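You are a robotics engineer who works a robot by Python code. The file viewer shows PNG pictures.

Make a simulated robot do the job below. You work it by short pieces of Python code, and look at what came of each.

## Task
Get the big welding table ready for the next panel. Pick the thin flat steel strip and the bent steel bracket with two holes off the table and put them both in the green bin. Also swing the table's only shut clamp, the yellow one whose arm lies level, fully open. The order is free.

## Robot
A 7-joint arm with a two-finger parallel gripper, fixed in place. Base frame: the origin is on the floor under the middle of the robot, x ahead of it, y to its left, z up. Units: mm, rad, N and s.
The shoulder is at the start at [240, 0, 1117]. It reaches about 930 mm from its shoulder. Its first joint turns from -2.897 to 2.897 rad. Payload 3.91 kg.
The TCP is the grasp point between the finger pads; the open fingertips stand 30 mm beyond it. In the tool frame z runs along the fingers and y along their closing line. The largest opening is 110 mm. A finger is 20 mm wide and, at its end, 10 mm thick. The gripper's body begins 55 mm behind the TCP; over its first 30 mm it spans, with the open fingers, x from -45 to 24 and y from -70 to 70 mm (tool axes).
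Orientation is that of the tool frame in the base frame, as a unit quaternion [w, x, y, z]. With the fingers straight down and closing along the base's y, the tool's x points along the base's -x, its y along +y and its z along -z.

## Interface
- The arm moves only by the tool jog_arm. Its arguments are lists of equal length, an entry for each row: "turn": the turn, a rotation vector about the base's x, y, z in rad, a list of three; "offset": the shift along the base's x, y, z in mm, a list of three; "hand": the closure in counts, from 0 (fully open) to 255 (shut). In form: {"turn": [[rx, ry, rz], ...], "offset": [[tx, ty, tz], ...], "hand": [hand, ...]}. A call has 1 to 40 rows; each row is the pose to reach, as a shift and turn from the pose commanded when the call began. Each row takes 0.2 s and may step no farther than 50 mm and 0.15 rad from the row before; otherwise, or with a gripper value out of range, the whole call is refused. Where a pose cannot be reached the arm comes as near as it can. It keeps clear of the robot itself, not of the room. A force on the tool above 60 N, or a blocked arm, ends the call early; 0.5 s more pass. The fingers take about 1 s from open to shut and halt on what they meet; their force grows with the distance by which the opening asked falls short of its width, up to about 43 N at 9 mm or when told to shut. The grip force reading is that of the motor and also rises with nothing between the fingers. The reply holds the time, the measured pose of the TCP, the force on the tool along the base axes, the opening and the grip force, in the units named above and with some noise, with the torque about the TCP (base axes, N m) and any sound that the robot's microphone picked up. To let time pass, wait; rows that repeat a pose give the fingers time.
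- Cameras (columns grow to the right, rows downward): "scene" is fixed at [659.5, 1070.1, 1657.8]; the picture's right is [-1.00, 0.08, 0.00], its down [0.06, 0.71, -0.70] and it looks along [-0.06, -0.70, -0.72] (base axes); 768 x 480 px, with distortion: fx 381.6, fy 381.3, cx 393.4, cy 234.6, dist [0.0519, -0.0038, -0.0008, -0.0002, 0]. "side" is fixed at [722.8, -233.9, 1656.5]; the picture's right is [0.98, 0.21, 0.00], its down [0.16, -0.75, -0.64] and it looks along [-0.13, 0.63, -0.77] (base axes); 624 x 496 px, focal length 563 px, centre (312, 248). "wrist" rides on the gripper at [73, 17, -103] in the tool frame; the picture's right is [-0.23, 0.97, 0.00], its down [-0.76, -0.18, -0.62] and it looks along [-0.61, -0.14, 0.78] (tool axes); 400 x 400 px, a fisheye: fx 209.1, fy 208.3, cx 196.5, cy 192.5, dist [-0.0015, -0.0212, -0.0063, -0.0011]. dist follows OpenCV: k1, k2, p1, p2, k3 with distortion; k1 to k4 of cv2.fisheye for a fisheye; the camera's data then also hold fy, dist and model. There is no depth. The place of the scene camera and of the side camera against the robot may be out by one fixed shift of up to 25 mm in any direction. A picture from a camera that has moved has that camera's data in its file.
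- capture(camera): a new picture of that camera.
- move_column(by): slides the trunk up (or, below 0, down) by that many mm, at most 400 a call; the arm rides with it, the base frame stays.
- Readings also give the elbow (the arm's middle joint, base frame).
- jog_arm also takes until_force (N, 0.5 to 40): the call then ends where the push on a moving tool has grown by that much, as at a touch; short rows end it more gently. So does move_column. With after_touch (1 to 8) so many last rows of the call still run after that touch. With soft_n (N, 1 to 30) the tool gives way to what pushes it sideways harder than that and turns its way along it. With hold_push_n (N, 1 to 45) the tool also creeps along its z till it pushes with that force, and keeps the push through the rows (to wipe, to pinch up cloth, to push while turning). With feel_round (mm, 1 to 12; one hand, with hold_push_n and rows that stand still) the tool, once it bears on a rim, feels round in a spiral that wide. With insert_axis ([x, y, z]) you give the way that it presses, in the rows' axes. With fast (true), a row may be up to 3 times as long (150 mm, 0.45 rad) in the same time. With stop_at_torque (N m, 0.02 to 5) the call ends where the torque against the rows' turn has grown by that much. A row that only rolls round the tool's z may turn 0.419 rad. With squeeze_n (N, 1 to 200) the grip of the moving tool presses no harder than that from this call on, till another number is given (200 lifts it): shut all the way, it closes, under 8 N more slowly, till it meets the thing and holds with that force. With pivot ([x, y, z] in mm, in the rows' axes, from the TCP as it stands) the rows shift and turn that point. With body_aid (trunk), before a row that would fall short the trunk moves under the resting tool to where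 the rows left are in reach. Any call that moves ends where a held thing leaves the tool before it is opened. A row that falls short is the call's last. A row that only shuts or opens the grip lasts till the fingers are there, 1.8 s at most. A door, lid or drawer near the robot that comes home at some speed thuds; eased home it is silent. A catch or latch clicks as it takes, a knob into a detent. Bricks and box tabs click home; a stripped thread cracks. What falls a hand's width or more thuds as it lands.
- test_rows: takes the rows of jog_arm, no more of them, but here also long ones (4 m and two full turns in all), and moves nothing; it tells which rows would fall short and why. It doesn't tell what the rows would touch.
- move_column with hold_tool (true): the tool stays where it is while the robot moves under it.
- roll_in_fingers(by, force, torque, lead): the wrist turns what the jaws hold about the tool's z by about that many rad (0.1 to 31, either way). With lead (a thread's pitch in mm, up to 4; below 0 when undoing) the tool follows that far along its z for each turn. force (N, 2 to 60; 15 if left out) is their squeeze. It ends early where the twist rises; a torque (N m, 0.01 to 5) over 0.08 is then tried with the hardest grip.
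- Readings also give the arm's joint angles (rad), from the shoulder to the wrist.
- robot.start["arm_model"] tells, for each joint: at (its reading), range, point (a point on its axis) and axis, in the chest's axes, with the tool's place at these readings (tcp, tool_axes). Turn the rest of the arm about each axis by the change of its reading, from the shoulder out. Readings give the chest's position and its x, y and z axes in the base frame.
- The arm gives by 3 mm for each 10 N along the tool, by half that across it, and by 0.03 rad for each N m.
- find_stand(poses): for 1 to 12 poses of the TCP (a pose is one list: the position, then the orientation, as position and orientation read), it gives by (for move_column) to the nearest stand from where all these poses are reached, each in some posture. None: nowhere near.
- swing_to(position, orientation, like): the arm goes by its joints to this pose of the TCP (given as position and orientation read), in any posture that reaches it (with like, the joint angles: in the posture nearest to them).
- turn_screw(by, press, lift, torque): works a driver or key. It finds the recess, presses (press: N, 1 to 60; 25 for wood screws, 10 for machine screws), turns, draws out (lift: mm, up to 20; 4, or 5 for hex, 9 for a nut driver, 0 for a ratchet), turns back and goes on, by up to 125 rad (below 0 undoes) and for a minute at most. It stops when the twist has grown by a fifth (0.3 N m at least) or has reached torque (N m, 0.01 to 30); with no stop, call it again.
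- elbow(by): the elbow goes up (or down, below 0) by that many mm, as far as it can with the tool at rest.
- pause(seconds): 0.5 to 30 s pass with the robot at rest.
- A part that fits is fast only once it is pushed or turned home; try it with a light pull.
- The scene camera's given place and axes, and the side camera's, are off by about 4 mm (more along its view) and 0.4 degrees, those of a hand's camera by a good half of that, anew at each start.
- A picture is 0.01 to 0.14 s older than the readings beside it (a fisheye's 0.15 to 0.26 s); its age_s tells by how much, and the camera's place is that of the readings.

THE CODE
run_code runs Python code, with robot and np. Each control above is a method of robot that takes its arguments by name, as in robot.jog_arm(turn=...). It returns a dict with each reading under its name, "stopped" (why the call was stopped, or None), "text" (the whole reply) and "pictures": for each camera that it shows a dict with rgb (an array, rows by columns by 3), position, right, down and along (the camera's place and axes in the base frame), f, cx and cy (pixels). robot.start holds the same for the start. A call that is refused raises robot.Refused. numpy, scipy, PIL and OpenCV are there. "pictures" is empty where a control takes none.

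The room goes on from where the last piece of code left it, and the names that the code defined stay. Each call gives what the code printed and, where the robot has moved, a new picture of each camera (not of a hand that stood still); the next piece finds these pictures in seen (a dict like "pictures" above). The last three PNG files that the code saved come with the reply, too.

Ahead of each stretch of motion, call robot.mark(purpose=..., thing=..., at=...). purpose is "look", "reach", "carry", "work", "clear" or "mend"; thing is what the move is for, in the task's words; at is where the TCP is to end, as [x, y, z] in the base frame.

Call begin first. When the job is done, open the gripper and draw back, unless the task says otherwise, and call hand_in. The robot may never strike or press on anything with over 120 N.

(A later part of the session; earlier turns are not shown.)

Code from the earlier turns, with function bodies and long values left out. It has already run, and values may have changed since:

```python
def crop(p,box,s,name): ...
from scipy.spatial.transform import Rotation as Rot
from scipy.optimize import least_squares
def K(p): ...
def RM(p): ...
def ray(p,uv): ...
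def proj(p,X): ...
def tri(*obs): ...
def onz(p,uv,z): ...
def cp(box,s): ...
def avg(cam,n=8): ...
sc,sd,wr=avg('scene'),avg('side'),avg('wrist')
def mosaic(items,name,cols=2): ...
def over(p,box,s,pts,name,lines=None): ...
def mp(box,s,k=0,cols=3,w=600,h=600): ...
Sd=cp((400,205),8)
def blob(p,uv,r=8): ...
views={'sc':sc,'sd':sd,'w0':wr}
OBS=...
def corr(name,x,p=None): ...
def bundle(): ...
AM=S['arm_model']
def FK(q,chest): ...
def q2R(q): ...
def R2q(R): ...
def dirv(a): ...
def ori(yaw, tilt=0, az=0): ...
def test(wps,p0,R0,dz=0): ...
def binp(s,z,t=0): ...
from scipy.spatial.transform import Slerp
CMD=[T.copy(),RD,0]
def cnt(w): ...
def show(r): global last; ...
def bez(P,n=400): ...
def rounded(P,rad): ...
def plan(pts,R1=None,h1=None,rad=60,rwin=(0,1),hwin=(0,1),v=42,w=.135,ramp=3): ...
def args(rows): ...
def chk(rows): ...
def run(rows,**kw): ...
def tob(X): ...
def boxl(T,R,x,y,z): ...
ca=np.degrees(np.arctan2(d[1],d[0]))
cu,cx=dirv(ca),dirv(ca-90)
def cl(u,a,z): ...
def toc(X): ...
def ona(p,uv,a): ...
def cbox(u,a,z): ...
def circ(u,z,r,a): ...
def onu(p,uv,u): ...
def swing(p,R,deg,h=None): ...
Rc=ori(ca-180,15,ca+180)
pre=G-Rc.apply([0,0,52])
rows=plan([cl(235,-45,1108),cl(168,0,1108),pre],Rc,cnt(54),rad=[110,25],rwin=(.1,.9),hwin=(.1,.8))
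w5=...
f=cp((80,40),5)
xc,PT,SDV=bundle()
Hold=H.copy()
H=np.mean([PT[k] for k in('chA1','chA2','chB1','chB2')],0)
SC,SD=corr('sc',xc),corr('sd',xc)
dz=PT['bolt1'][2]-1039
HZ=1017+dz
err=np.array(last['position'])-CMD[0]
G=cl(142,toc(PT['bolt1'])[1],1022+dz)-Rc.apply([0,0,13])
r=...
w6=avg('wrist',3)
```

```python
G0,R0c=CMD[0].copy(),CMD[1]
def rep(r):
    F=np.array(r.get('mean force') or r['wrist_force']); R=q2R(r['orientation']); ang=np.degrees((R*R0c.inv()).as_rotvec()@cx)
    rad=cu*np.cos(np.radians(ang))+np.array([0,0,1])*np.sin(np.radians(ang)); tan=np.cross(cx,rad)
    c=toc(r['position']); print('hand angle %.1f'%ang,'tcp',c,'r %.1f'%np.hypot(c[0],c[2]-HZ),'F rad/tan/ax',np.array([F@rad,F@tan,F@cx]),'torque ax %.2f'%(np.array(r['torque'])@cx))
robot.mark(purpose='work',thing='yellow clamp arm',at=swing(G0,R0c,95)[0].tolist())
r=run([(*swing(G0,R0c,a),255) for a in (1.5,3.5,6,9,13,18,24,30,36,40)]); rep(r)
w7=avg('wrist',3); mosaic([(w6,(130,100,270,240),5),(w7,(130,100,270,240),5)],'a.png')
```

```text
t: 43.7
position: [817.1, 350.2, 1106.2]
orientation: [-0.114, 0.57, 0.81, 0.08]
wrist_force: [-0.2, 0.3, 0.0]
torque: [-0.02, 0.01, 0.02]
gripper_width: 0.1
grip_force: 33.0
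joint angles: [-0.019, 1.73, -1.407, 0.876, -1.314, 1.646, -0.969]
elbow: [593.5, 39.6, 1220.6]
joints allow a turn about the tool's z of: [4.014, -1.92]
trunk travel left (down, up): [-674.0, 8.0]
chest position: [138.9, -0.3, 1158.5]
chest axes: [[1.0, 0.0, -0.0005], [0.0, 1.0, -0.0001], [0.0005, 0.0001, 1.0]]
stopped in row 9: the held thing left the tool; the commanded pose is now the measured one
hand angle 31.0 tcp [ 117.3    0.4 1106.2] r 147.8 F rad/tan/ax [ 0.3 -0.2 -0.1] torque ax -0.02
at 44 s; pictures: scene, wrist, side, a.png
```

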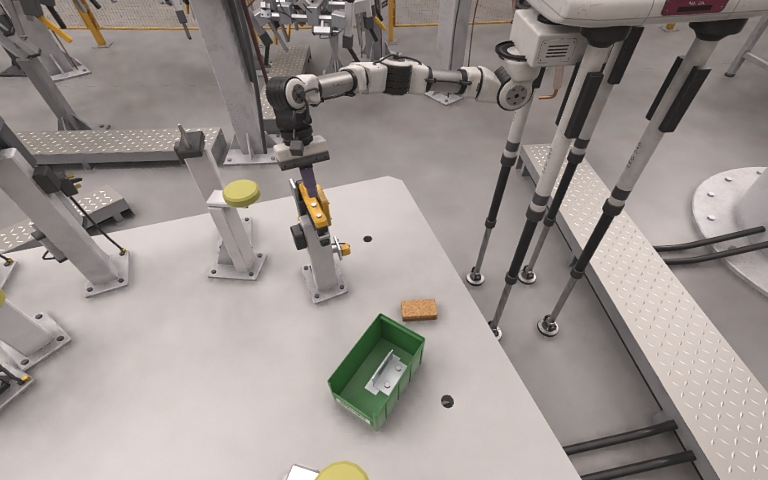

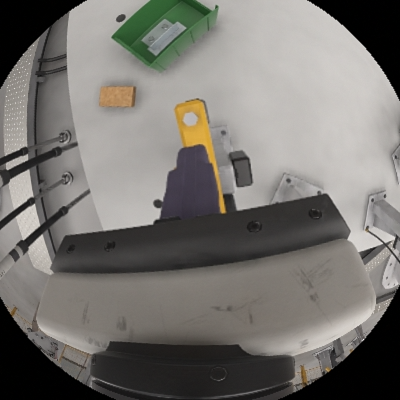

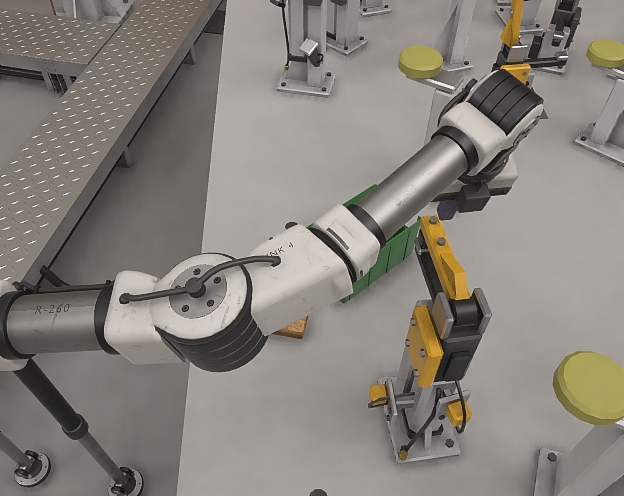

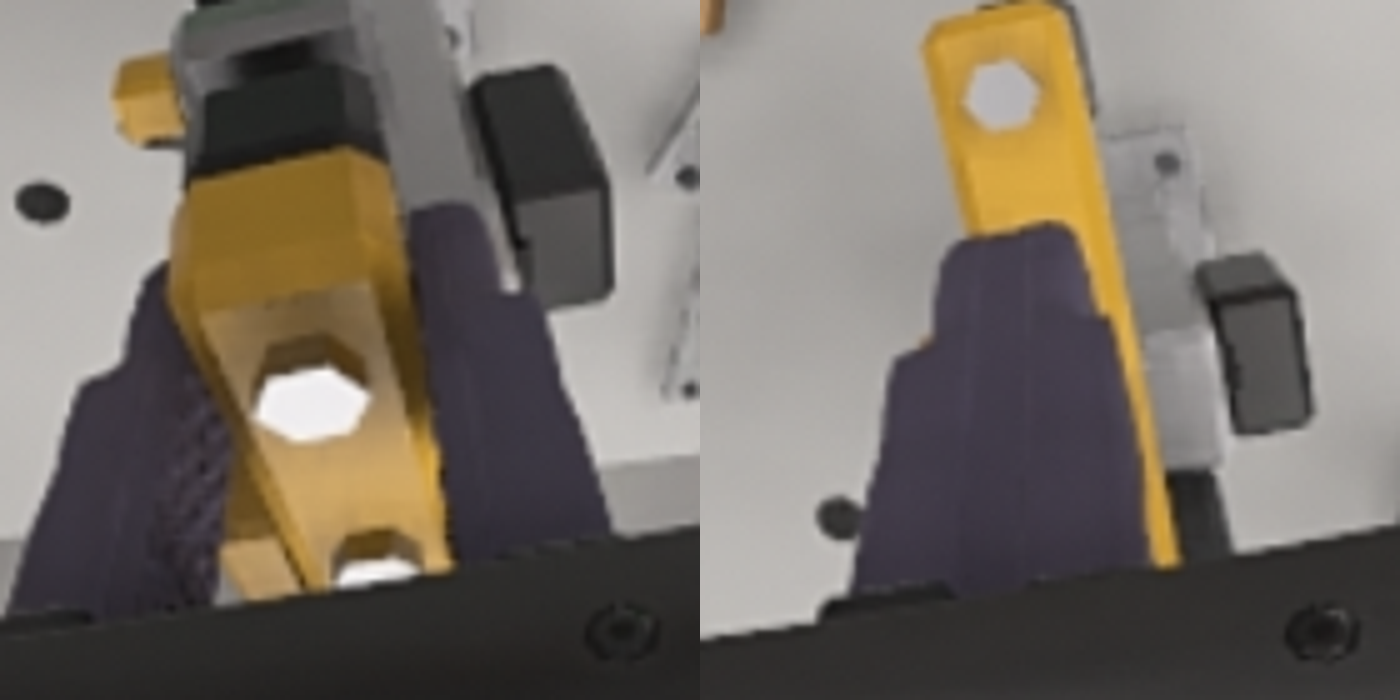

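```python
sd7,sc7=avg('side',6),avg('scene',6)
mosaic([(sd,(400,205,505,410),6),(sd7,(400,205,505,410),6)],'a.png')
mosaic([(sc,(280,165,360,280),9),(sc7,(280,165,360,280),9)],'b.png')
def gam(p,g=.6): q=dict(p);q['rgb']=(255*(p['rgb']/255.)**g).astype(np.uint8);return q
mosaic([(gam(w5),(140,40,280,230),5),(gam(w6),(140,40,280,230),5)],'c.png')
```

```text
at 44 s; pictures: a.png, b.png, c.png
```

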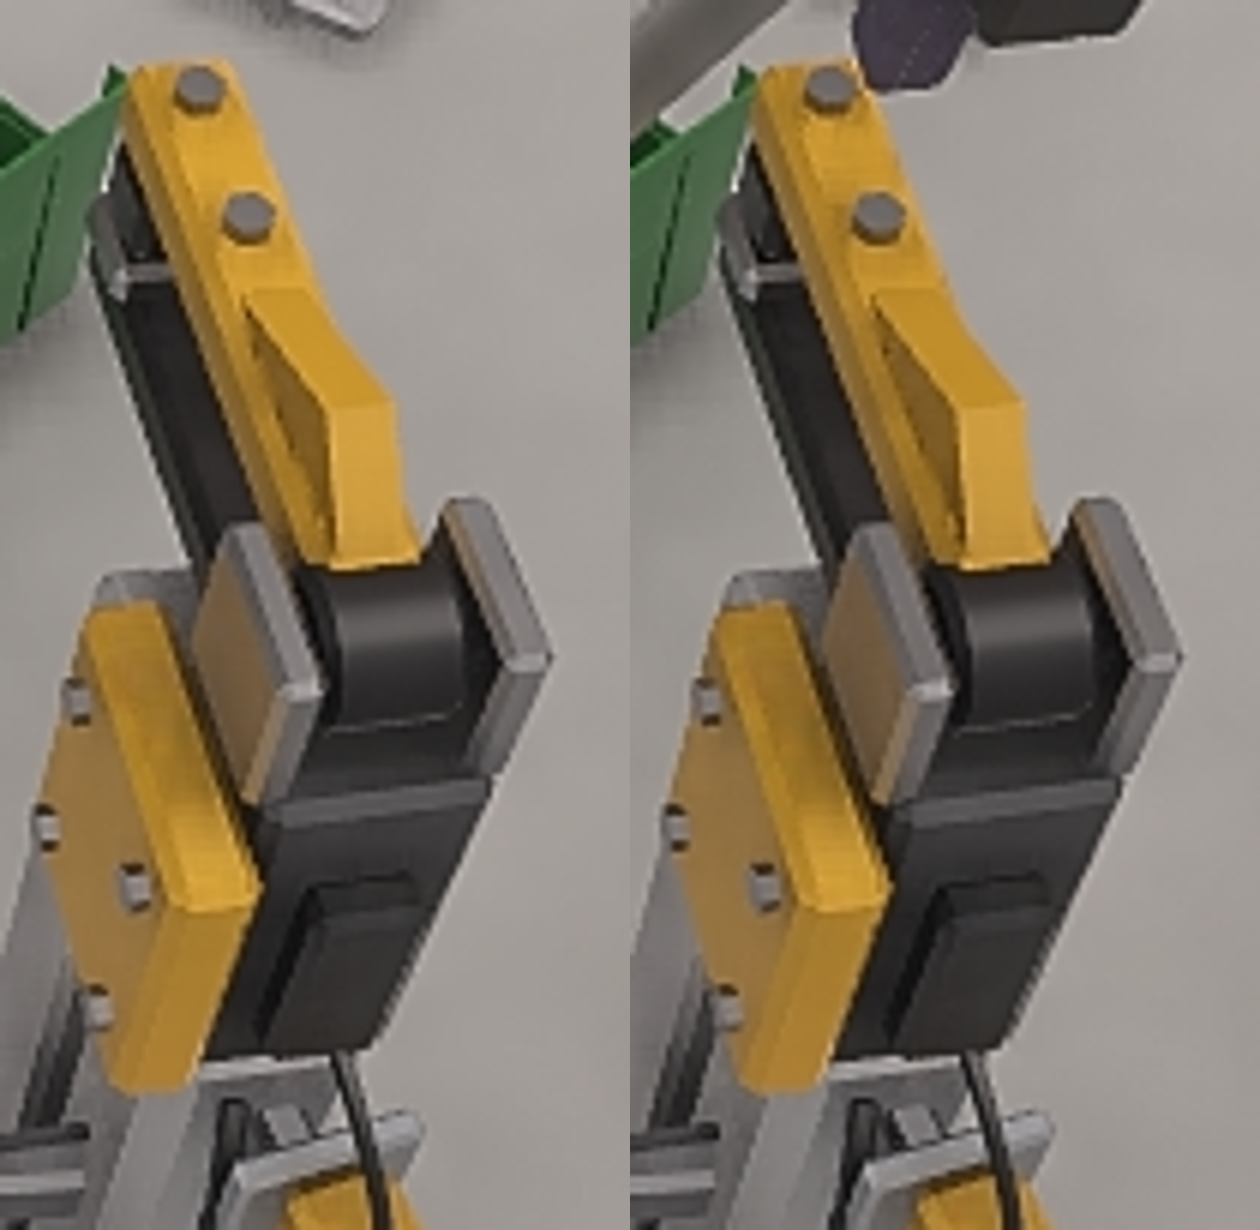

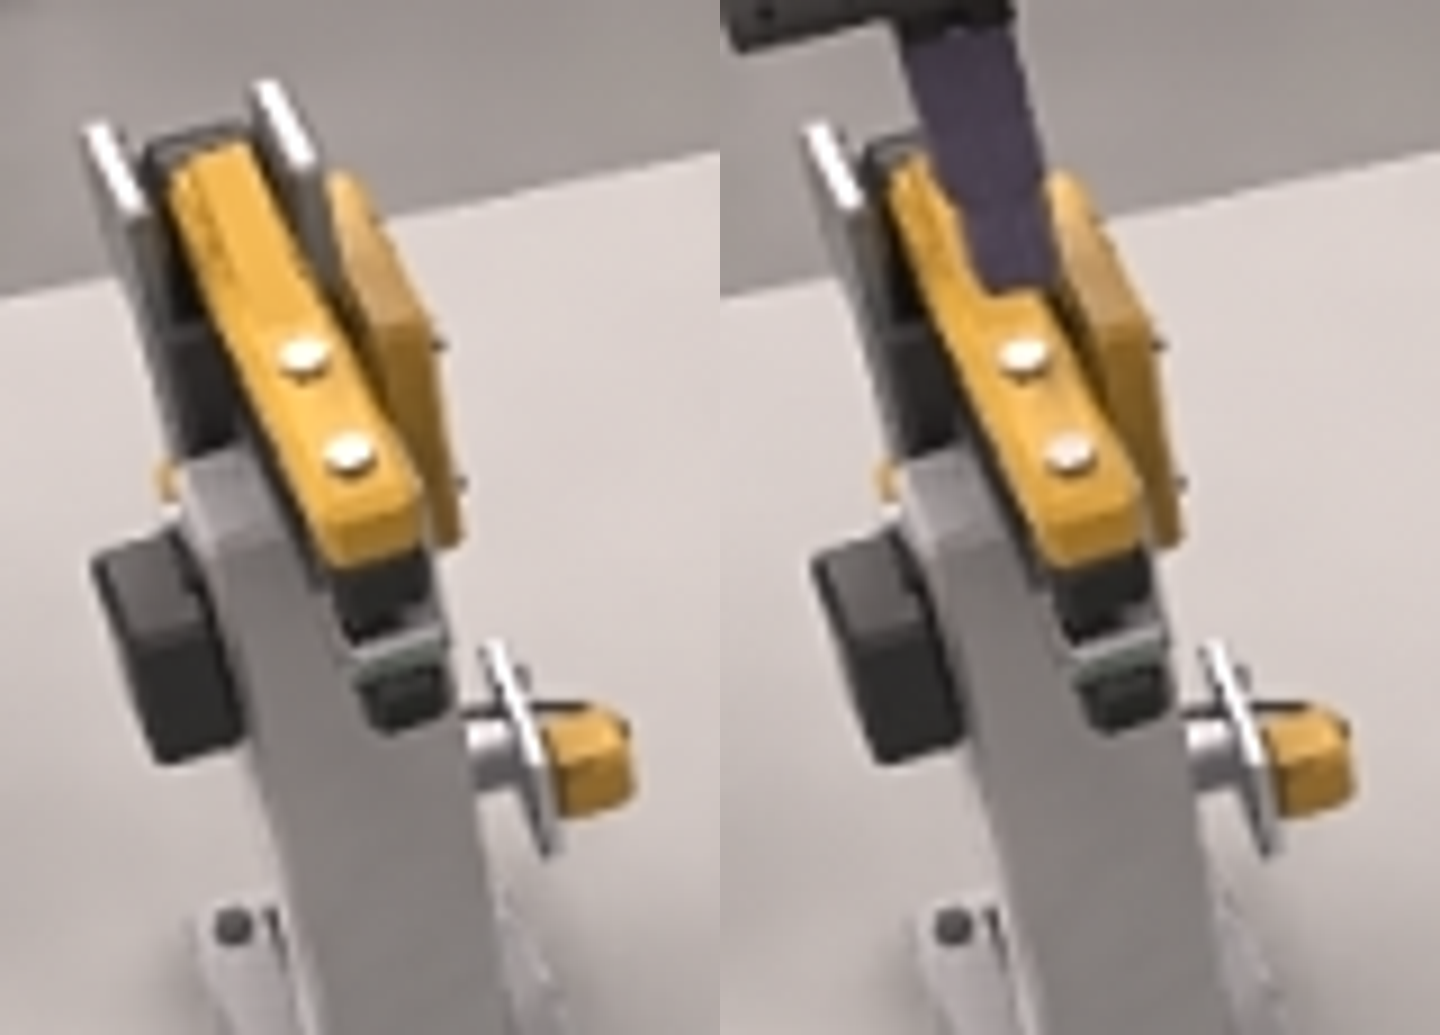

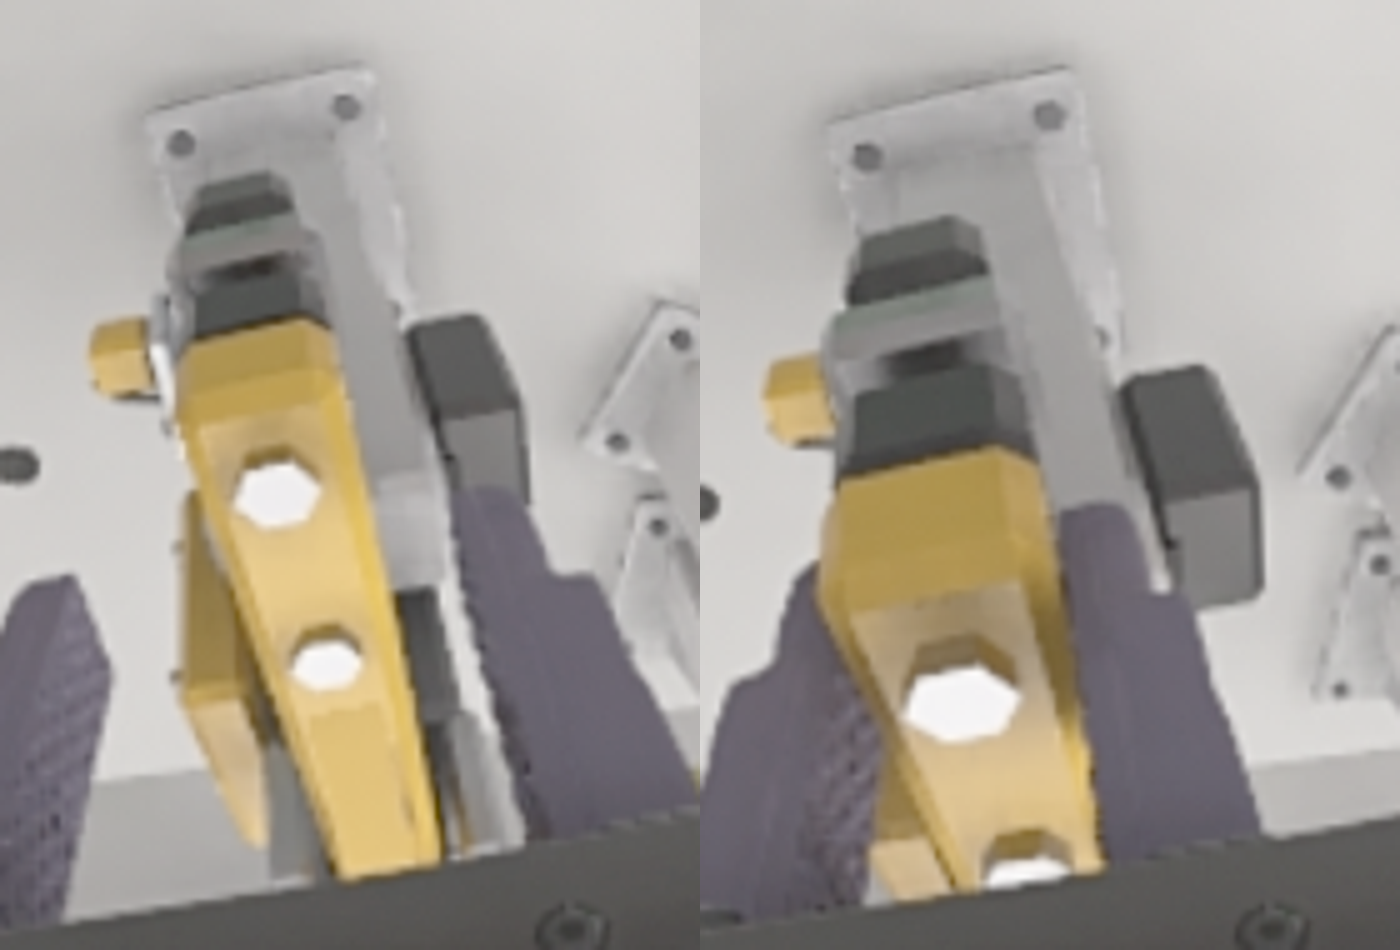

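```python
for n,uv,z in [('pad back',(185,342),984),('anvil back',(160,360),978)]: print(n,toc(onz(SD,Sd(*uv),z)))
Rs=Rot.from_matrix(np.c_[cu,[0,0,1],cx]); print(np.linalg.det(np.c_[cu,[0,0,1],cx]))
Gs=cl(121,-10,1024); pre=cl(121,-62,1024)
rows=plan([cl(119,-72,1100),cl(121,-80,1026),pre],Rs,cnt(44),rad=[60,16],rwin=(0,.85),hwin=(.05,.6))
for p,R,h in rows:
    w=110*(1-h/255)/2; print(toc(p),toc(p+R.apply([0,w+10,30])),toc(p+R.apply([0,-w-10,30])))
if chk(rows+[(Gs,Rs,0)]+[(*swing(Gs,Rs,a),0) for a in range(10,141,10)]):
    robot.mark(purpose='mend',thing='yellow clamp arm',at=Gs.tolist())
    r=run(rows); print(toc(r['position']))
    w8=avg('wrist',4)
    over(corr('w8',xc,gam(w8,.75)),(80,40,320,250),5,[PT['bolt1'],PT['bolt2']],'a.png',cbox((0,170),(-14,14),(1011,1032)))
```

```text
pad back [143.8  -9.9 984. ]
anvil back [144.7 -13.8 978. ]
1.0
[ 117.4   -4.  1105.8] [ 125.5    6.9 1077.3] [ 125.6  -13.1 1076.7]
[ 117.6  -12.5 1105.1] [ 125.2    2.1 1077.5] [ 125.6  -20.8 1075.1]
[ 117.9  -23.1 1103.8] [ 124.7   -2.3 1078.7] [ 125.5  -30.6 1072.3]
[ 118.1  -33.  1102. ] [ 124.    -6.3 1080.7] [ 125.4  -38.8 1068.6]
[ 118.4  -41.8 1099.6] [ 123.2  -10.4 1083. ] [ 125.2  -45.1 1064.5]
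[ 118.6  -49.9 1096.5] [ 122.5  -14.5 1085.5] [ 125.   -50.4 1059.8]
[ 118.9  -57.2 1092.5] [ 121.8  -18.9 1087.8] [ 124.7  -54.5 1054.4]
[ 119.1  -63.9 1087.5] [ 121.1  -23.7 1089.6] [ 124.3  -57.6 1048.1]
[ 119.4  -69.4 1081.1] [ 120.7  -28.8 1090.3] [ 123.8  -59.1 1041. ]
[ 119.7  -73.6 1073.3] [ 120.3  -33.3 1090. ] [ 123.2  -59.  1032.4]
[ 120.   -75.9 1064.1] [ 120.2  -38.1 1086.3] [ 122.4  -56.1 1025. ]
[ 120.3  -77.1 1053.2] [ 120.3  -42.5 1080.2] [ 121.6  -52.4 1017. ]
[ 120.6  -78.4 1040.8] [ 120.6  -47.2 1071.7] [ 120.9  -49.6 1007.7]
[ 121.   -71.4 1026.2] [ 121.   -41.4 1058.2] [121.  -41.4 994.2]
[ 121.  -62. 1024.] [ 121.  -32. 1056.] [121. -32. 992.]
30 rows: would fall short: row 12, 13, 14, 15, 16, 17, 18, 19, 20, 21, 22, 23, 24, 25, 26, 27, 28, 29, 30 (row 12: joint 2, 5 at its end (1 is at the shoulder); short by 5.0 mm and 0.052 rad; another posture of the arm reaches the last pose; with body_aid the robot looks for a place from which the rows are in reach)
at 44 s; pictures: scene, wrist, side
```

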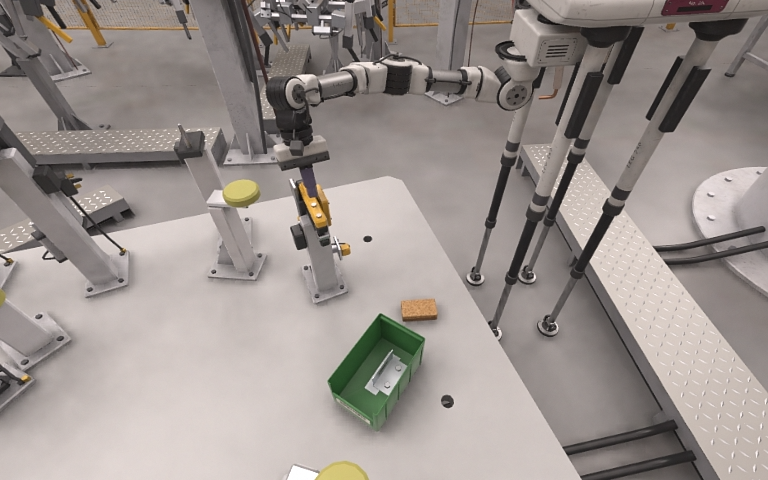

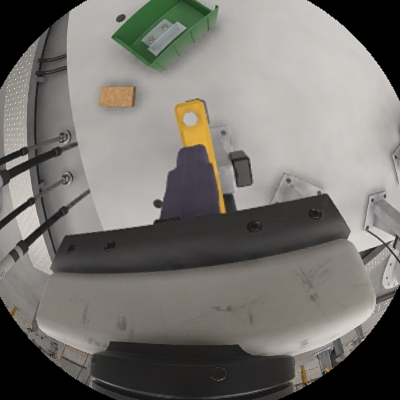

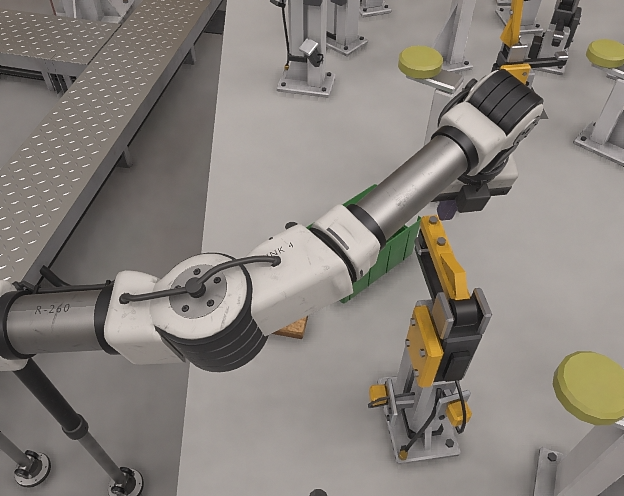

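```python
np.set_printoptions(precision=2)
qn=np.array(last['joint angles']); ch=np.array(last['chest position']); lim=np.array(AM['range'])
P,R=FK(qn,ch); print(P[-1],last['position'],P[3],last['elbow'])
def IK(p,R,q0,ch=ch,wq=.5,ez=None):
    def res(q):
        P,M=FK(q,ch); r=[P[-1]-p,200*(Rot.from_matrix(M)*R.inv()).as_rotvec(),wq*(q-q0)]
        if ez is not None: r.append([.2*(P[3,2]-ez)])
        return np.concatenate(r)
    s=least_squares(res,np.clip(q0,lim[:,0]+.01,lim[:,1]-.01),bounds=(lim[:,0],lim[:,1])); return s.x,np.linalg.norm(s.fun[:6])
Rs2=Rs*Rot.from_euler('z',np.pi)
for nm,RR in (('cam tip',Rs),('cam hinge',Rs2)):
  for ez in (1100,1200,1280):
    best=min([IK(pre,RR,np.array([0,1.6,-1.4,1.9,0,-1,q7]),ez=ez) for q7 in(-2,0,2)],key=lambda t:t[1]); q=best[0]
    print(nm,ez,best,FK(q,ch)[0][3])
    for a in(0,30,60,90,120):
        q,e=IK(*swing(Gs,RR,a),q); 
        if a in(0,90,120): print('   ',a,q,round(e,1))
```

```text
[ 815.88  349.46 1105.87] [817.1, 350.2, 1106.2] [ 592.68   41.25 1221.18] [593.5, 39.6, 1220.6]
cam tip 1100 (array([ 0.35,  1.44, -1.85,  2.03, -0.29, -1.38, -2.95]), np.float64(0.0013910292080578524)) [ 584.29  -90.34 1100.02]
    0 [ 0.3   1.44 -1.82  1.86 -0.27 -1.26 -2.93] 0.0
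    90 [ 0.55  1.01 -1.23  2.   -0.06 -0.99 -2.19] 0.0
    120 [ 0.61  0.81 -1.08  1.99  0.04 -0.85 -1.95] 0.0
cam tip 1200 (array([ 0.23,  1.73, -2.06,  2.03, -0.14, -1.45, -2.63]), np.float64(0.001071540665566739)) [ 594.48  -51.83 1200.  ]
    0 [ 0.19  1.72 -2.05  1.86 -0.13 -1.32 -2.62] 0.0
    90 [ 0.63  1.29 -1.45  2.   -0.06 -1.   -1.84] 0.0
    120 [ 0.72  1.05 -1.32  1.99 -0.02 -0.85 -1.6 ] 0.0
cam tip 1280 (array([ 0.05,  1.98, -2.29,  2.03,  0.02, -1.47, -2.33]), np.float64(0.0015471051007979473)) [ 579.48    7.62 1279.98]
    0 [ 0.03  1.95 -2.3   1.86  0.01 -1.33 -2.34] 0.0
    90 [ 0.63  1.63 -1.67  2.   -0.05 -1.02 -1.44] 0.0
    120 [ 0.77  1.37 -1.55  1.99 -0.09 -0.86 -1.18] 0.0
cam hinge 1100 (array([ 0.35,  1.44, -1.85,  2.03, -0.29, -1.38,  0.19]), np.float64(0.0012446451648457928)) [ 584.27  -90.37 1100.  ]
    0 [ 0.3   1.44 -1.82  1.86 -0.27 -1.26  0.21] 0.0
    90 [ 0.55  1.01 -1.23  2.   -0.06 -0.99  0.96] 0.0
    120 [ 0.61  0.81 -1.08  1.99  0.04 -0.85  1.19] 0.0
cam hinge 1200 (array([ 0.23,  1.73, -2.06,  2.03, -0.14, -1.45,  0.51]), np.float64(0.0018749124848034926)) [ 594.48  -51.87 1199.98]
    0 [ 0.19  1.72 -2.05  1.86 -0.13 -1.32  0.52] 0.0
    90 [ 0.63  1.29 -1.45  2.   -0.06 -1.    1.3 ] 0.0
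    120 [ 0.72  1.05 -1.32  1.99 -0.02 -0.85  1.54] 0.0
cam hinge 1280 (array([ 0.05,  1.98, -2.29,  2.03,  0.02, -1.47,  0.81]), np.float64(0.001682975977089205)) [ 579.48    7.62 1280.  ]
    0 [ 0.03  1.95 -2.3   1.86  0.01 -1.33  0.8 ] 0.0
    90 [ 0.63  1.63 -1.67  2.   -0.05 -1.02  1.7 ] 0.0
    120 [ 0.77  1.37 -1.55  1.99 -0.09 -0.86  1.96] 0.0
at 44 s; pictures: none, as the robot has not moved
```

```python
Gs=cl(124,-10,1024); pre=cl(124,-62,1024)
def handpts(p,R,h):
    w=110*(1-h/255)/2
    L=[[x,s*(w+y),z] for x in(-12,12) for s in(-1,1) for y in(0,12) for z in(30,15,0,-25)]+[[x,y,z] for x in(-45,0,26) for y in(-55,0,55) for z in(-55,-95)]+[[95,17,-100],[70,17,-92]]
    return np.array([toc(p+R.apply(v)) for v in L])
BOX=[((-25,172),(-16,16),(940,1040)),((10,90),(-9,9),(1030,1060)),((-26,26),(-32,32),(880,1037)),((-45,60),(-60,50),(620,990))]
def clear(p,R,h):
    Q=handpts(p,R,h); return min(np.linalg.norm(np.maximum(0,np.maximum(np.array(b)[:,0]-Q,Q-np.array(b)[:,1])),axis=1).min() for b in BOX)
cand={}
for nm,RR,q7 in (('tip',Rs,-2.6),('hinge',Rs2,.5)):
    qe,_=IK(pre,RR,np.array([.23,1.73,-2.06,2.03,-.14,-1.45,q7]),ez=1200)
    Q=rounded([CMD[0],cl(124,-85,1108),cl(124,-85,1026),pre],[70,20]); s=np.r_[0,np.cumsum(np.linalg.norm(np.diff(Q,axis=0),axis=1)+1e-9)]
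    ts=np.linspace(0,1,61); ps=[];Rl=[];q=qn.copy()
    for t in ts:
        p=np.array([np.interp(t*s[-1],s,Q[:,k]) for k in range(3)]); ql=qn+(qe-qn)*t
        def res(x):
            P,M=FK(np.r_[x,ql[4:]],ch); return np.r_[P[-1]-p,.1*(P[3,2]-(1221-21*t))]
        x=least_squares(res,q[:4]).x; q=np.r_[x,ql[4:]]; ps.append(p); Rl.append(Rot.from_matrix(FK(q,ch)[1]))
    Rl[0]=CMD[1];Rl[-1]=RR; sl=Slerp(ts,Rot.concatenate(Rl)); ps=np.array(ps)
    c=np.r_[0,np.cumsum([(b*a.inv()).magnitude() for a,b in zip(Rl[:-1],Rl[1:])])]; print(nm,'total turn',c[-1])
    n=int(np.ceil(c[-1]/.135))+2; k=np.arange(n); vel=np.minimum(1,np.minimum(k+.8,n-k-.2)/2.5); tt=np.interp(np.cumsum(vel)/vel.sum()*c[-1],c,ts)
    rows=[(np.array([np.interp(t,ts,ps[:,k]) for k in range(3)]),sl(min(t,1)),int(round(255+(cnt(44)-255)*min(1,t/.6)))) for t in tt]
    print([int(clear(*x)) for x in rows]); cand[nm]=rows
    chk(rows+[(Gs,RR,0)]+[(*swing(Gs,RR,a),0) for a in range(20,141,20)])
```

```text
tip total turn 2.4249675655643492
[28, 29, 32, 32, 33, 36, 39, 42, 46, 50, 51, 50, 46, 40, 36, 31, 26, 21, 17, 15]
28 rows: would fall short: row 16, 17, 18, 19, 24, 25, 26, 27, 28 (row 16: joint 5 at its end (1 is at the shoulder); short by 7.0 mm and 0.105 rad; another posture of the arm reaches the last pose; with body_aid the robot looks for a place from which the rows are in reach)
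hinge total turn 3.077634873734155
[28, 31, 34, 35, 36, 37, 36, 35, 35, 35, 35, 35, 36, 33, 29, 28, 29, 31, 33, 34, 33, 29, 23, 18, 15]
33 rows: would fall short: row 27, 28, 29, 30, 31, 32, 33 (row 27: joint 2, 5 at its end (1 is at the shoulder); short by 2.0 mm and 0.14 rad; another posture of the arm reaches the last pose; with body_aid the robot looks for a place from which the rows are in reach)
at 44 s; pictures: scene, wrist, side
```

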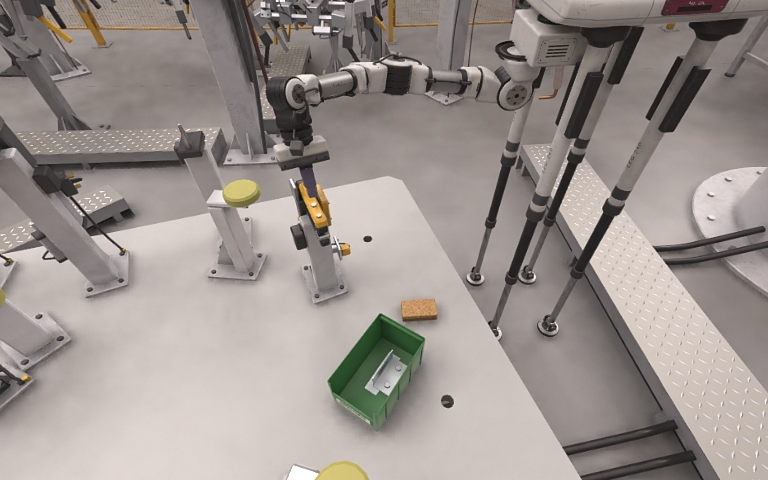

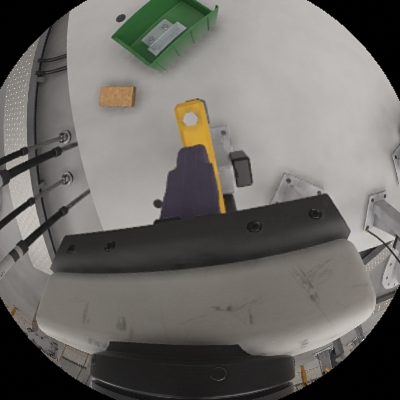

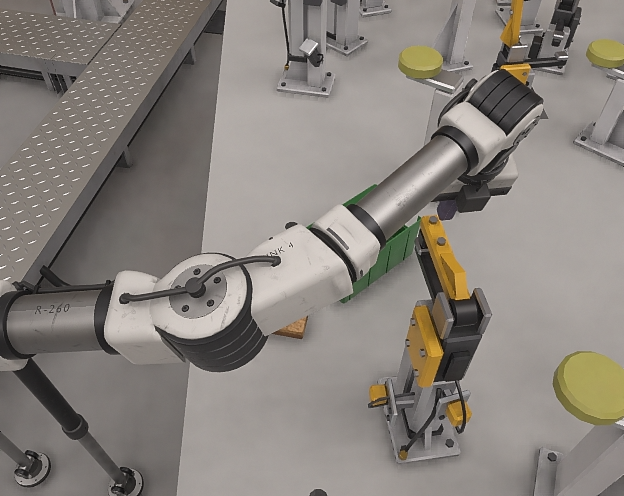

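```python
np.set_printoptions(precision=1)
for nm,RR,q7 in (('tip',Rs,-2.6),('hinge',Rs2,.5)):
  for pe in (cl(124,-85,1026),cl(124,-110,1050)):
    qe,_=IK(pe,RR,np.array([.23,1.73,-2.06,2.03,-.14,-1.45,q7]),ez=1200)
    print(nm,toc(pe),np.round(qe,2).tolist())
    for t in np.r_[.03,.06,np.linspace(.1,1,10)]:
        P,M=FK(qn+(qe-qn)*t,ch); print('  %.2f'%t,toc(P[-1]),'clear',int(clear(P[-1],Rot.from_matrix(M),255)),'elbow',P[3])
```

```text
tip [ 124.  -85. 1026.] [0.24, 1.73, -2.05, 2.1, -0.14, -1.51, -2.65]
  0.03 [ 135.6    4.3 1104.1] clear 31 elbow [ 593.1   38.6 1220.5]
  0.06 [ 154.     8.4 1103.1] clear 29 elbow [ 593.5   35.9 1219.9]
  0.10 [ 178.1   12.3 1102.8] clear 29 elbow [ 594.    32.4 1219. ]
  0.20 [ 233.4   14.4 1106.3] clear 59 elbow [ 595.1   23.3 1216.8]
  0.30 [ 277.2    9.2 1113.7] clear 52 elbow [ 595.9   14.  1214.7]
  0.40 [ 305.3    1.  1121.4] clear 61 elbow [ 596.5    4.6 1212.5]
  0.50 [ 315.5   -6.6 1125.4] clear 62 elbow [ 596.8   -5.  1210.3]
  0.60 [ 307.5  -12.5 1122.1] clear 62 elbow [ 596.9  -14.7 1208.2]
  0.70 [ 281.9  -18.7 1108.8] clear 61 elbow [ 596.6  -24.6 1206.1]
  0.80 [ 240.6  -29.5 1085.8] clear 47 elbow [ 596.1  -34.6 1204. ]
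  0.90 [ 186.6  -50.1 1056.1] clear 13 elbow [ 595.2  -44.8 1202. ]
  1.00 [ 124.  -85. 1026.] clear 38 elbow [ 594.  -55. 1200.]
tip [ 124. -110. 1050.] [0.29, 1.73, -1.98, 2.2, -0.12, -1.55, -2.72]
  0.03 [ 136.     4.  1104.8] clear 31 elbow [ 593.2   38.1 1220.5]
  0.06 [ 154.9    7.8 1104.6] clear 30 elbow [ 593.6   34.8 1219.9]
  0.10 [ 179.6   11.  1105.5] clear 32 elbow [ 594.1   30.5 1219. ]
  0.20 [ 236.1   10.7 1112.7] clear 64 elbow [ 595.3   19.7 1216.9]
  0.30 [ 280.4    2.3 1124.4] clear 61 elbow [ 596.1    8.7 1214.7]
  0.40 [ 308.3   -9.2 1136.4] clear 73 elbow [ 596.5   -2.5 1212.6]
  0.50 [ 317.7  -19.9 1144.5] clear 78 elbow [ 596.6  -13.8 1210.4]
  0.60 [ 308.5  -28.5 1144.2] clear 78 elbow [ 596.3  -25.2 1208.3]
  0.70 [ 282.  -37. 1133.] clear 74 elbow [ 595.6  -36.8 1206.2]
  0.80 [ 240.2  -49.9 1110.7] clear 64 elbow [ 594.5  -48.4 1204.1]
  0.90 [ 186.2  -72.7 1080.8] clear 39 elbow [ 593.  -60. 1202.]
  1.00 [ 124. -110. 1050.] clear 63 elbow [ 591.   -71.8 1200. ]
hinge [ 124.  -85. 1026.] [0.24, 1.73, -2.05, 2.1, -0.14, -1.51, 0.5]
  0.03 [ 135.6    4.3 1104.1] clear 31 elbow [ 593.1   38.6 1220.5]
  0.06 [ 154.     8.4 1103.1] clear 30 elbow [ 593.5   35.9 1219.9]
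  0.10 [ 178.1   12.3 1102.8] clear 31 elbow [ 594.    32.4 1219. ]
  0.20 [ 233.4   14.4 1106.3] clear 76 elbow [ 595.1   23.3 1216.8]
  0.30 [ 277.2    9.1 1113.7] clear 70 elbow [ 595.9   14.  1214.7]
  0.40 [ 305.3    1.  1121.4] clear 66 elbow [ 596.5    4.6 1212.5]
  0.50 [ 315.5   -6.6 1125.4] clear 57 elbow [ 596.8   -5.  1210.3]
  0.60 [ 307.5  -12.6 1122.1] clear 65 elbow [ 596.9  -14.7 1208.2]
  0.70 [ 281.9  -18.7 1108.8] clear 51 elbow [ 596.6  -24.6 1206. ]
  0.80 [ 240.6  -29.5 1085.8] clear 38 elbow [ 596.1  -34.7 1204. ]
  0.90 [ 186.6  -50.1 1056.1] clear 11 elbow [ 595.2  -44.8 1202. ]
  1.00 [ 124.  -85. 1026.] clear 38 elbow [ 594.   -55.1 1200. ]
hinge [ 124. -110. 1050.] [0.29, 1.73, -1.98, 2.2, -0.12, -1.55, 0.42]
  0.03 [ 136.     4.  1104.8] clear 32 elbow [ 593.2   38.1 1220.5]
  0.06 [ 154.9    7.8 1104.6] clear 31 elbow [ 593.6   34.8 1219.9]
  0.10 [ 179.6   10.9 1105.5] clear 34 elbow [ 594.1   30.5 1219. ]
  0.20 [ 236.1   10.7 1112.7] clear 81 elbow [ 595.3   19.7 1216.9]
  0.30 [ 280.4    2.3 1124.3] clear 79 elbow [ 596.1    8.6 1214.7]
  0.40 [ 308.3   -9.2 1136.4] clear 79 elbow [ 596.5   -2.5 1212.6]
  0.50 [ 317.7  -19.9 1144.4] clear 73 elbow [ 596.6  -13.8 1210.4]
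  0.60 [ 308.5  -28.5 1144.2] clear 85 elbow [ 596.3  -25.2 1208.3]
  0.70 [ 282.  -37. 1133.] clear 72 elbow [ 595.6  -36.8 1206.2]
  0.80 [ 240.2  -49.9 1110.7] clear 61 elbow [ 594.5  -48.4 1204.1]
  0.90 [ 186.2  -72.7 1080.8] clear 41 elbow [ 593.   -60.1 1202. ]
  1.00 [ 124. -110. 1050.] clear 63 elbow [ 591.   -71.8 1200. ]
at 44 s; pictures: none, as the robot has not moved
```

```python
qe,_=IK(cl(124,-125,1055),Rs,np.array([.23,1.73,-2.06,2.03,-.14,-1.45,-2.6]),ez=1215)
qm=qn+(qe-qn)*.89; P,M=FK(qm,ch); pm,Rm=P[-1],Rot.from_matrix(M); print(np.round(qm,2).tolist(),toc(pm))
dl=(pm-CMD[0])/np.linalg.norm(pm-CMD[0]); dev=[];cls=[]
for t in np.linspace(0,1,30):
    P,M=FK(qn+(qm-qn)*t,ch); v=P[-1]-CMD[0]; dev.append(np.linalg.norm(v-dl*np.clip(v@dl,0,np.linalg.norm(pm-CMD[0])))); cls.append(clear(P[-1],Rot.from_matrix(M),255))
print(max(dev),min(cls))
if max(dev)<185 and min(cls)>25:
    robot.mark(purpose='mend',thing='yellow clamp arm',at=Gs.tolist())
    r=robot.swing_to(position=pm.tolist(),orientation=[float(x) for x in R2q(Rm)],like=qm.tolist()); show(r)
    CMD[:]=[pm,Rm,255]
    rows=plan([cl(128,-88,1028),pre],Rs,cnt(44),rad=22,rwin=(0,.85),hwin=(0,.6),v=30,ramp=2)
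    print([int(clear(*x)) for x in rows])
    if not r['stopped'] and np.abs(np.array(r['joint angles'])-qm).max()<.5 and chk(rows+[(Gs,Rs,0)]+[(*swing(Gs,Rs,a),0) for a in range(20,141,20)]):
        r=run(rows); print(toc(r['position']))
        w8=avg('wrist',4)
        over(corr('w8',xc,gam(w8,.75)),(80,40,320,250),5,[PT['bolt1'],PT['bolt2']],'a.png',cbox((0,170),(-14,14),(1011,1032)))
```

```text
[0.25, 1.76, -1.93, 2.1, -0.23, -1.24, -2.5] [ 195.1  -83.5 1087.6]
154.41562932765729 27.430045277619467
t: 47.8
position: [712.5, 396.5, 1087.5]
orientation: [0.267, 0.361, 0.578, 0.681]
wrist_force: [0.0, 0.4, -0.2]
torque: [0.02, 0.01, 0.02]
gripper_width: 0.1
grip_force: 33.2
joint angles: [0.25, 1.761, -1.934, 2.096, -0.241, -1.241, -2.496]
elbow: [591.9, -56.9, 1218.7]
trunk travel left (down, up): [-674.0, 8.0]
chest position: [141.1, -0.2, 1160.0]
chest axes: [[1.0, 0.0, 0.0], [0.0, 1.0, 0.0], [0.0, 0.0, 1.0]]
[47, 37, 38, 39, 24, 15]
14 rows: every row is in reach
t: 49.4
position: [755.9, 335.1, 1023.4]
orientation: [0.406, 0.405, 0.579, 0.58]
wrist_force: [1.1, 1.2, 0.4]
torque: [-0.01, -0.01, -0.01]
gripper_width: 43.6
grip_force: 0.0
joint angles: [0.225, 1.728, -2.059, 2.03, -0.143, -1.452, -2.632]
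elbow: [596.0, -48.8, 1201.8]
joints allow a turn about the tool's z of: [6.283, -0.873]
trunk travel left (down, up): [-674.0, 8.0]
chest position: [141.1, -0.2, 1160.0]
chest axes: [[1.0, 0.0, 0.0], [0.0, 1.0, 0.0], [0.0, 0.0, 1.0]]
[ 123.9  -62.3 1023.4]
at 49 s; pictures: scene, wrist, side, a.png
```

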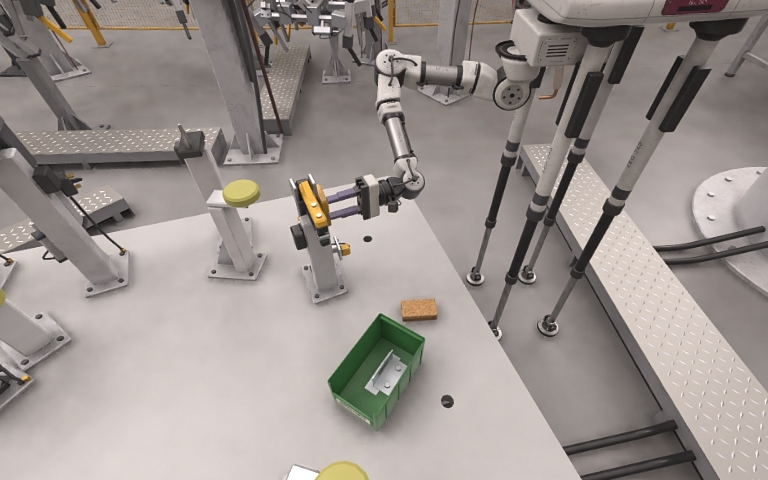

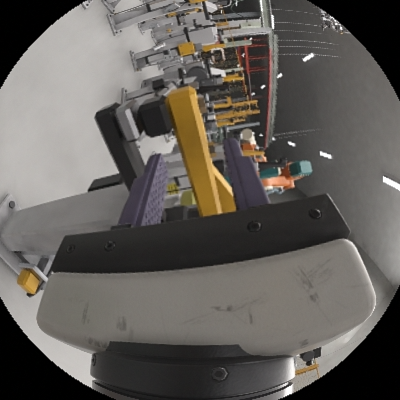

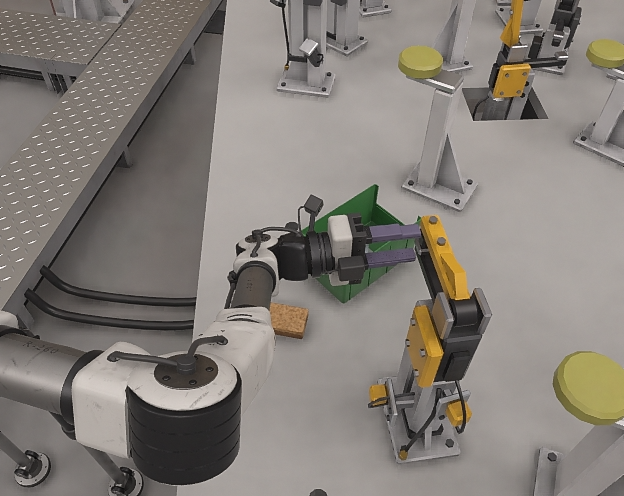

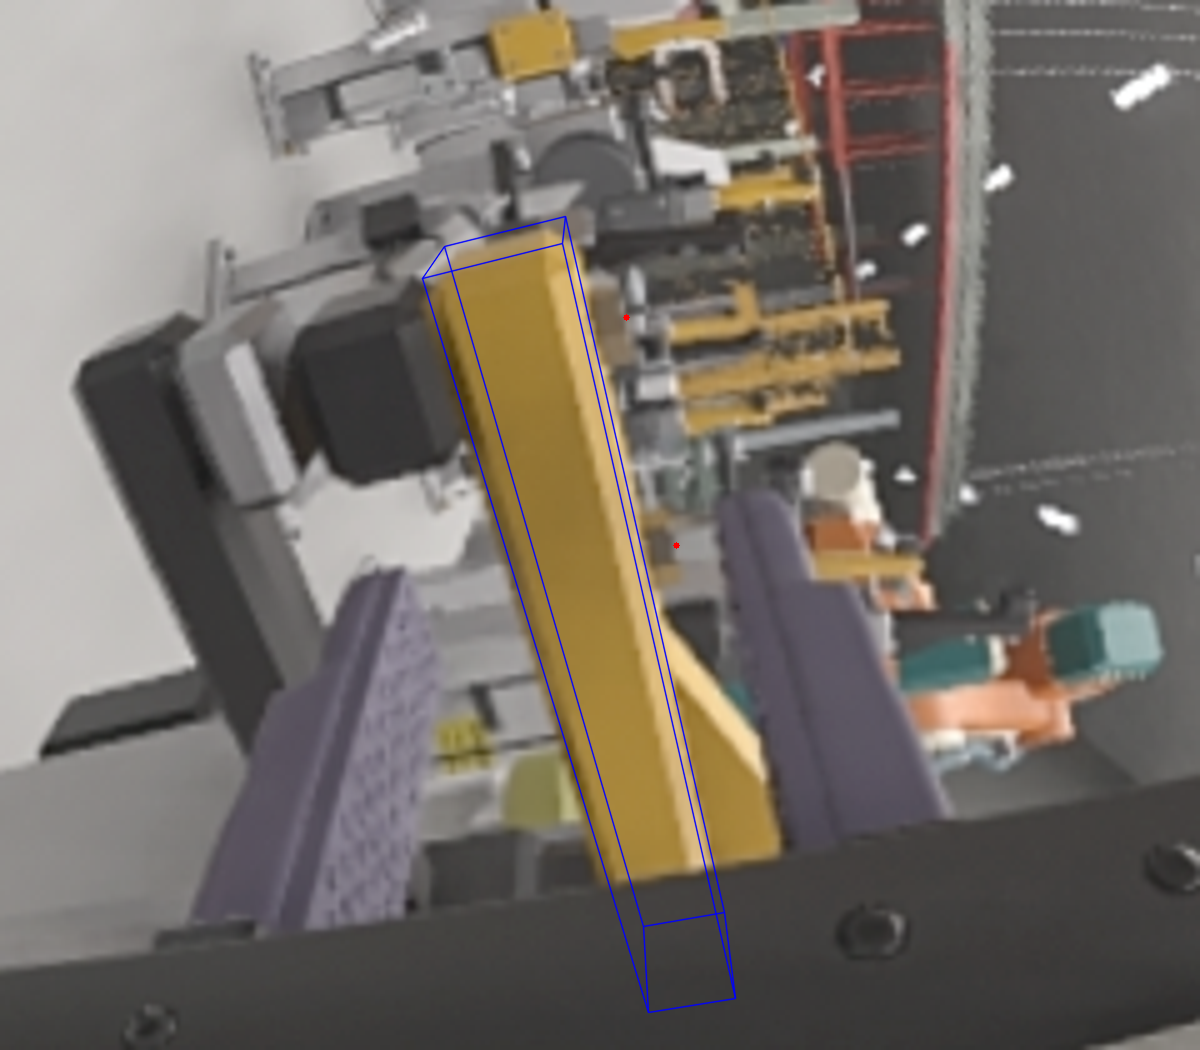

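```python
W8=corr('w8',xc,w8); f=cp((80,40),5)
for n,uv,a in [('pad back',(385,480),-11),('pad front',(350,318),-11),('anvil back',(255,503),-15),('arm tip',(495,268),-13),('arm under',(510,580),-11),('arm top',(640,560),-10),('bolt2',(670,545),0),('bar top',(260,600),-10)]: print(n,ona(W8,f(*uv),a))
```

```text
pad back [138.8 -11.  994.9]
pad front [166.5 -11.  998.1]
anvil back [142.4 -15.  974. ]
arm tip [ 168.4  -13.  1021.6]
arm under [ 115.8  -11.  1009.8]
arm top [ 114.   -10.  1031.8]
bolt2 [ 110.7    0.  1037.1]
bar top [122.7 -10.  965.4]
at 49 s; pictures: none, as the robot has not moved
```

```python
Gs=cl(122,-8,1024)
robot.mark(purpose='mend',thing='yellow clamp arm',at=Gs.tolist())
r=run(plan([cl(122,-45,1024),Gs],Rs,rad=8,v=20,ramp=2))
if not r['stopped'] and np.linalg.norm(r['wrist_force'])<4:
    r=run([(Gs,Rs,255)]); print(toc(r['position']))
    w9=avg('wrist',3)
    G0,R0c=Gs.copy(),Rs
    if not r['stopped'] and 18<r['gripper_width']<32 and np.linalg.norm(r['wrist_force'])<8:
        robot.mark(purpose='work',thing='yellow clamp arm',at=swing(G0,R0c,95)[0].tolist())
        r=run([(*swing(G0,R0c,a),255) for a in (1,2,3,4,5,6,7.5,9,11,13,15)],until_force=40); rep(r)
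    w10=avg('wrist',3); mosaic([(w9,(60,20,300,240),3),(w10,(60,20,300,240),3)],'a.png')
```

```text
t: 50.9
position: [807.4, 352.1, 1023.6]
orientation: [0.404, 0.405, 0.58, 0.58]
wrist_force: [-0.5, 0.2, -0.7]
torque: [0.03, 0.0, -0.05]
gripper_width: 43.6
grip_force: 0.2
joint angles: [0.188, 1.717, -2.051, 1.855, -0.133, -1.312, -2.621]
elbow: [599.5, -38.0, 1197.9]
joints allow a turn about the tool's z of: [6.283, -0.873]
trunk travel left (down, up): [-674.0, 8.0]
chest position: [141.1, -0.2, 1160.0]
chest axes: [[1.0, 0.0, 0.0], [0.0, 1.0, 0.0], [0.0, 0.0, 1.0]]
t: 51.8
position: [807.8, 351.5, 1021.8]
orientation: [0.406, 0.406, 0.579, 0.579]
wrist_force: [-1.0, -1.3, -1.2]
mean force: [-0.15, -0.2, -0.79]
torque: [-0.06, 0.05, 0.06]
gripper_width: 23.8
grip_force: 43.0
joint angles: [0.187, 1.716, -2.053, 1.855, -0.129, -1.319, -2.623]
elbow: [601.6, -37.3, 1194.3]
joints allow a turn about the tool's z of: [6.283, -0.873]
trunk travel left (down, up): [-674.0, 8.0]
chest position: [140.4, -0.5, 1160.2]
chest axes: [[1.0, 0.0, -0.0007], [0.0, 1.0, -0.0001], [0.0007, 0.0001, 1.0]]
[ 121.7   -7.9 1021.8]
t: 54.2
position: [808.2, 350.6, 1022.3]
orientation: [0.378, 0.429, 0.564, 0.596]
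wrist_force: [3.5, 2.6, -13.9]
torque: [-0.66, -0.32, 0.05]
gripper_width: 25.2
grip_force: 42.9
joint angles: [0.208, 1.693, -2.028, 1.864, -0.147, -1.309, -2.567]
elbow: [598.5, -43.3, 1184.2]
joints allow a turn about the tool's z of: [6.283, -0.873]
trunk travel left (down, up): [-675.0, 8.0]
chest position: [142.8, 0.8, 1159.6]
chest axes: [[1.0, 0.0, -0.0025], [0.0, 1.0, -0.0011], [0.0025, 0.0011, 1.0]]
stopped in row 10: the force on the tool changed by as much as was asked; the commanded pose now lies on the row's line, as far along as the tool got
hand angle 4.9 tcp [ 120.7   -7.8 1022.3] r 120.8 F rad/tan/ax [  0.1 -14.    4.2] torque ax -0.73
at 54 s; pictures: scene, wrist, side, a.png
```

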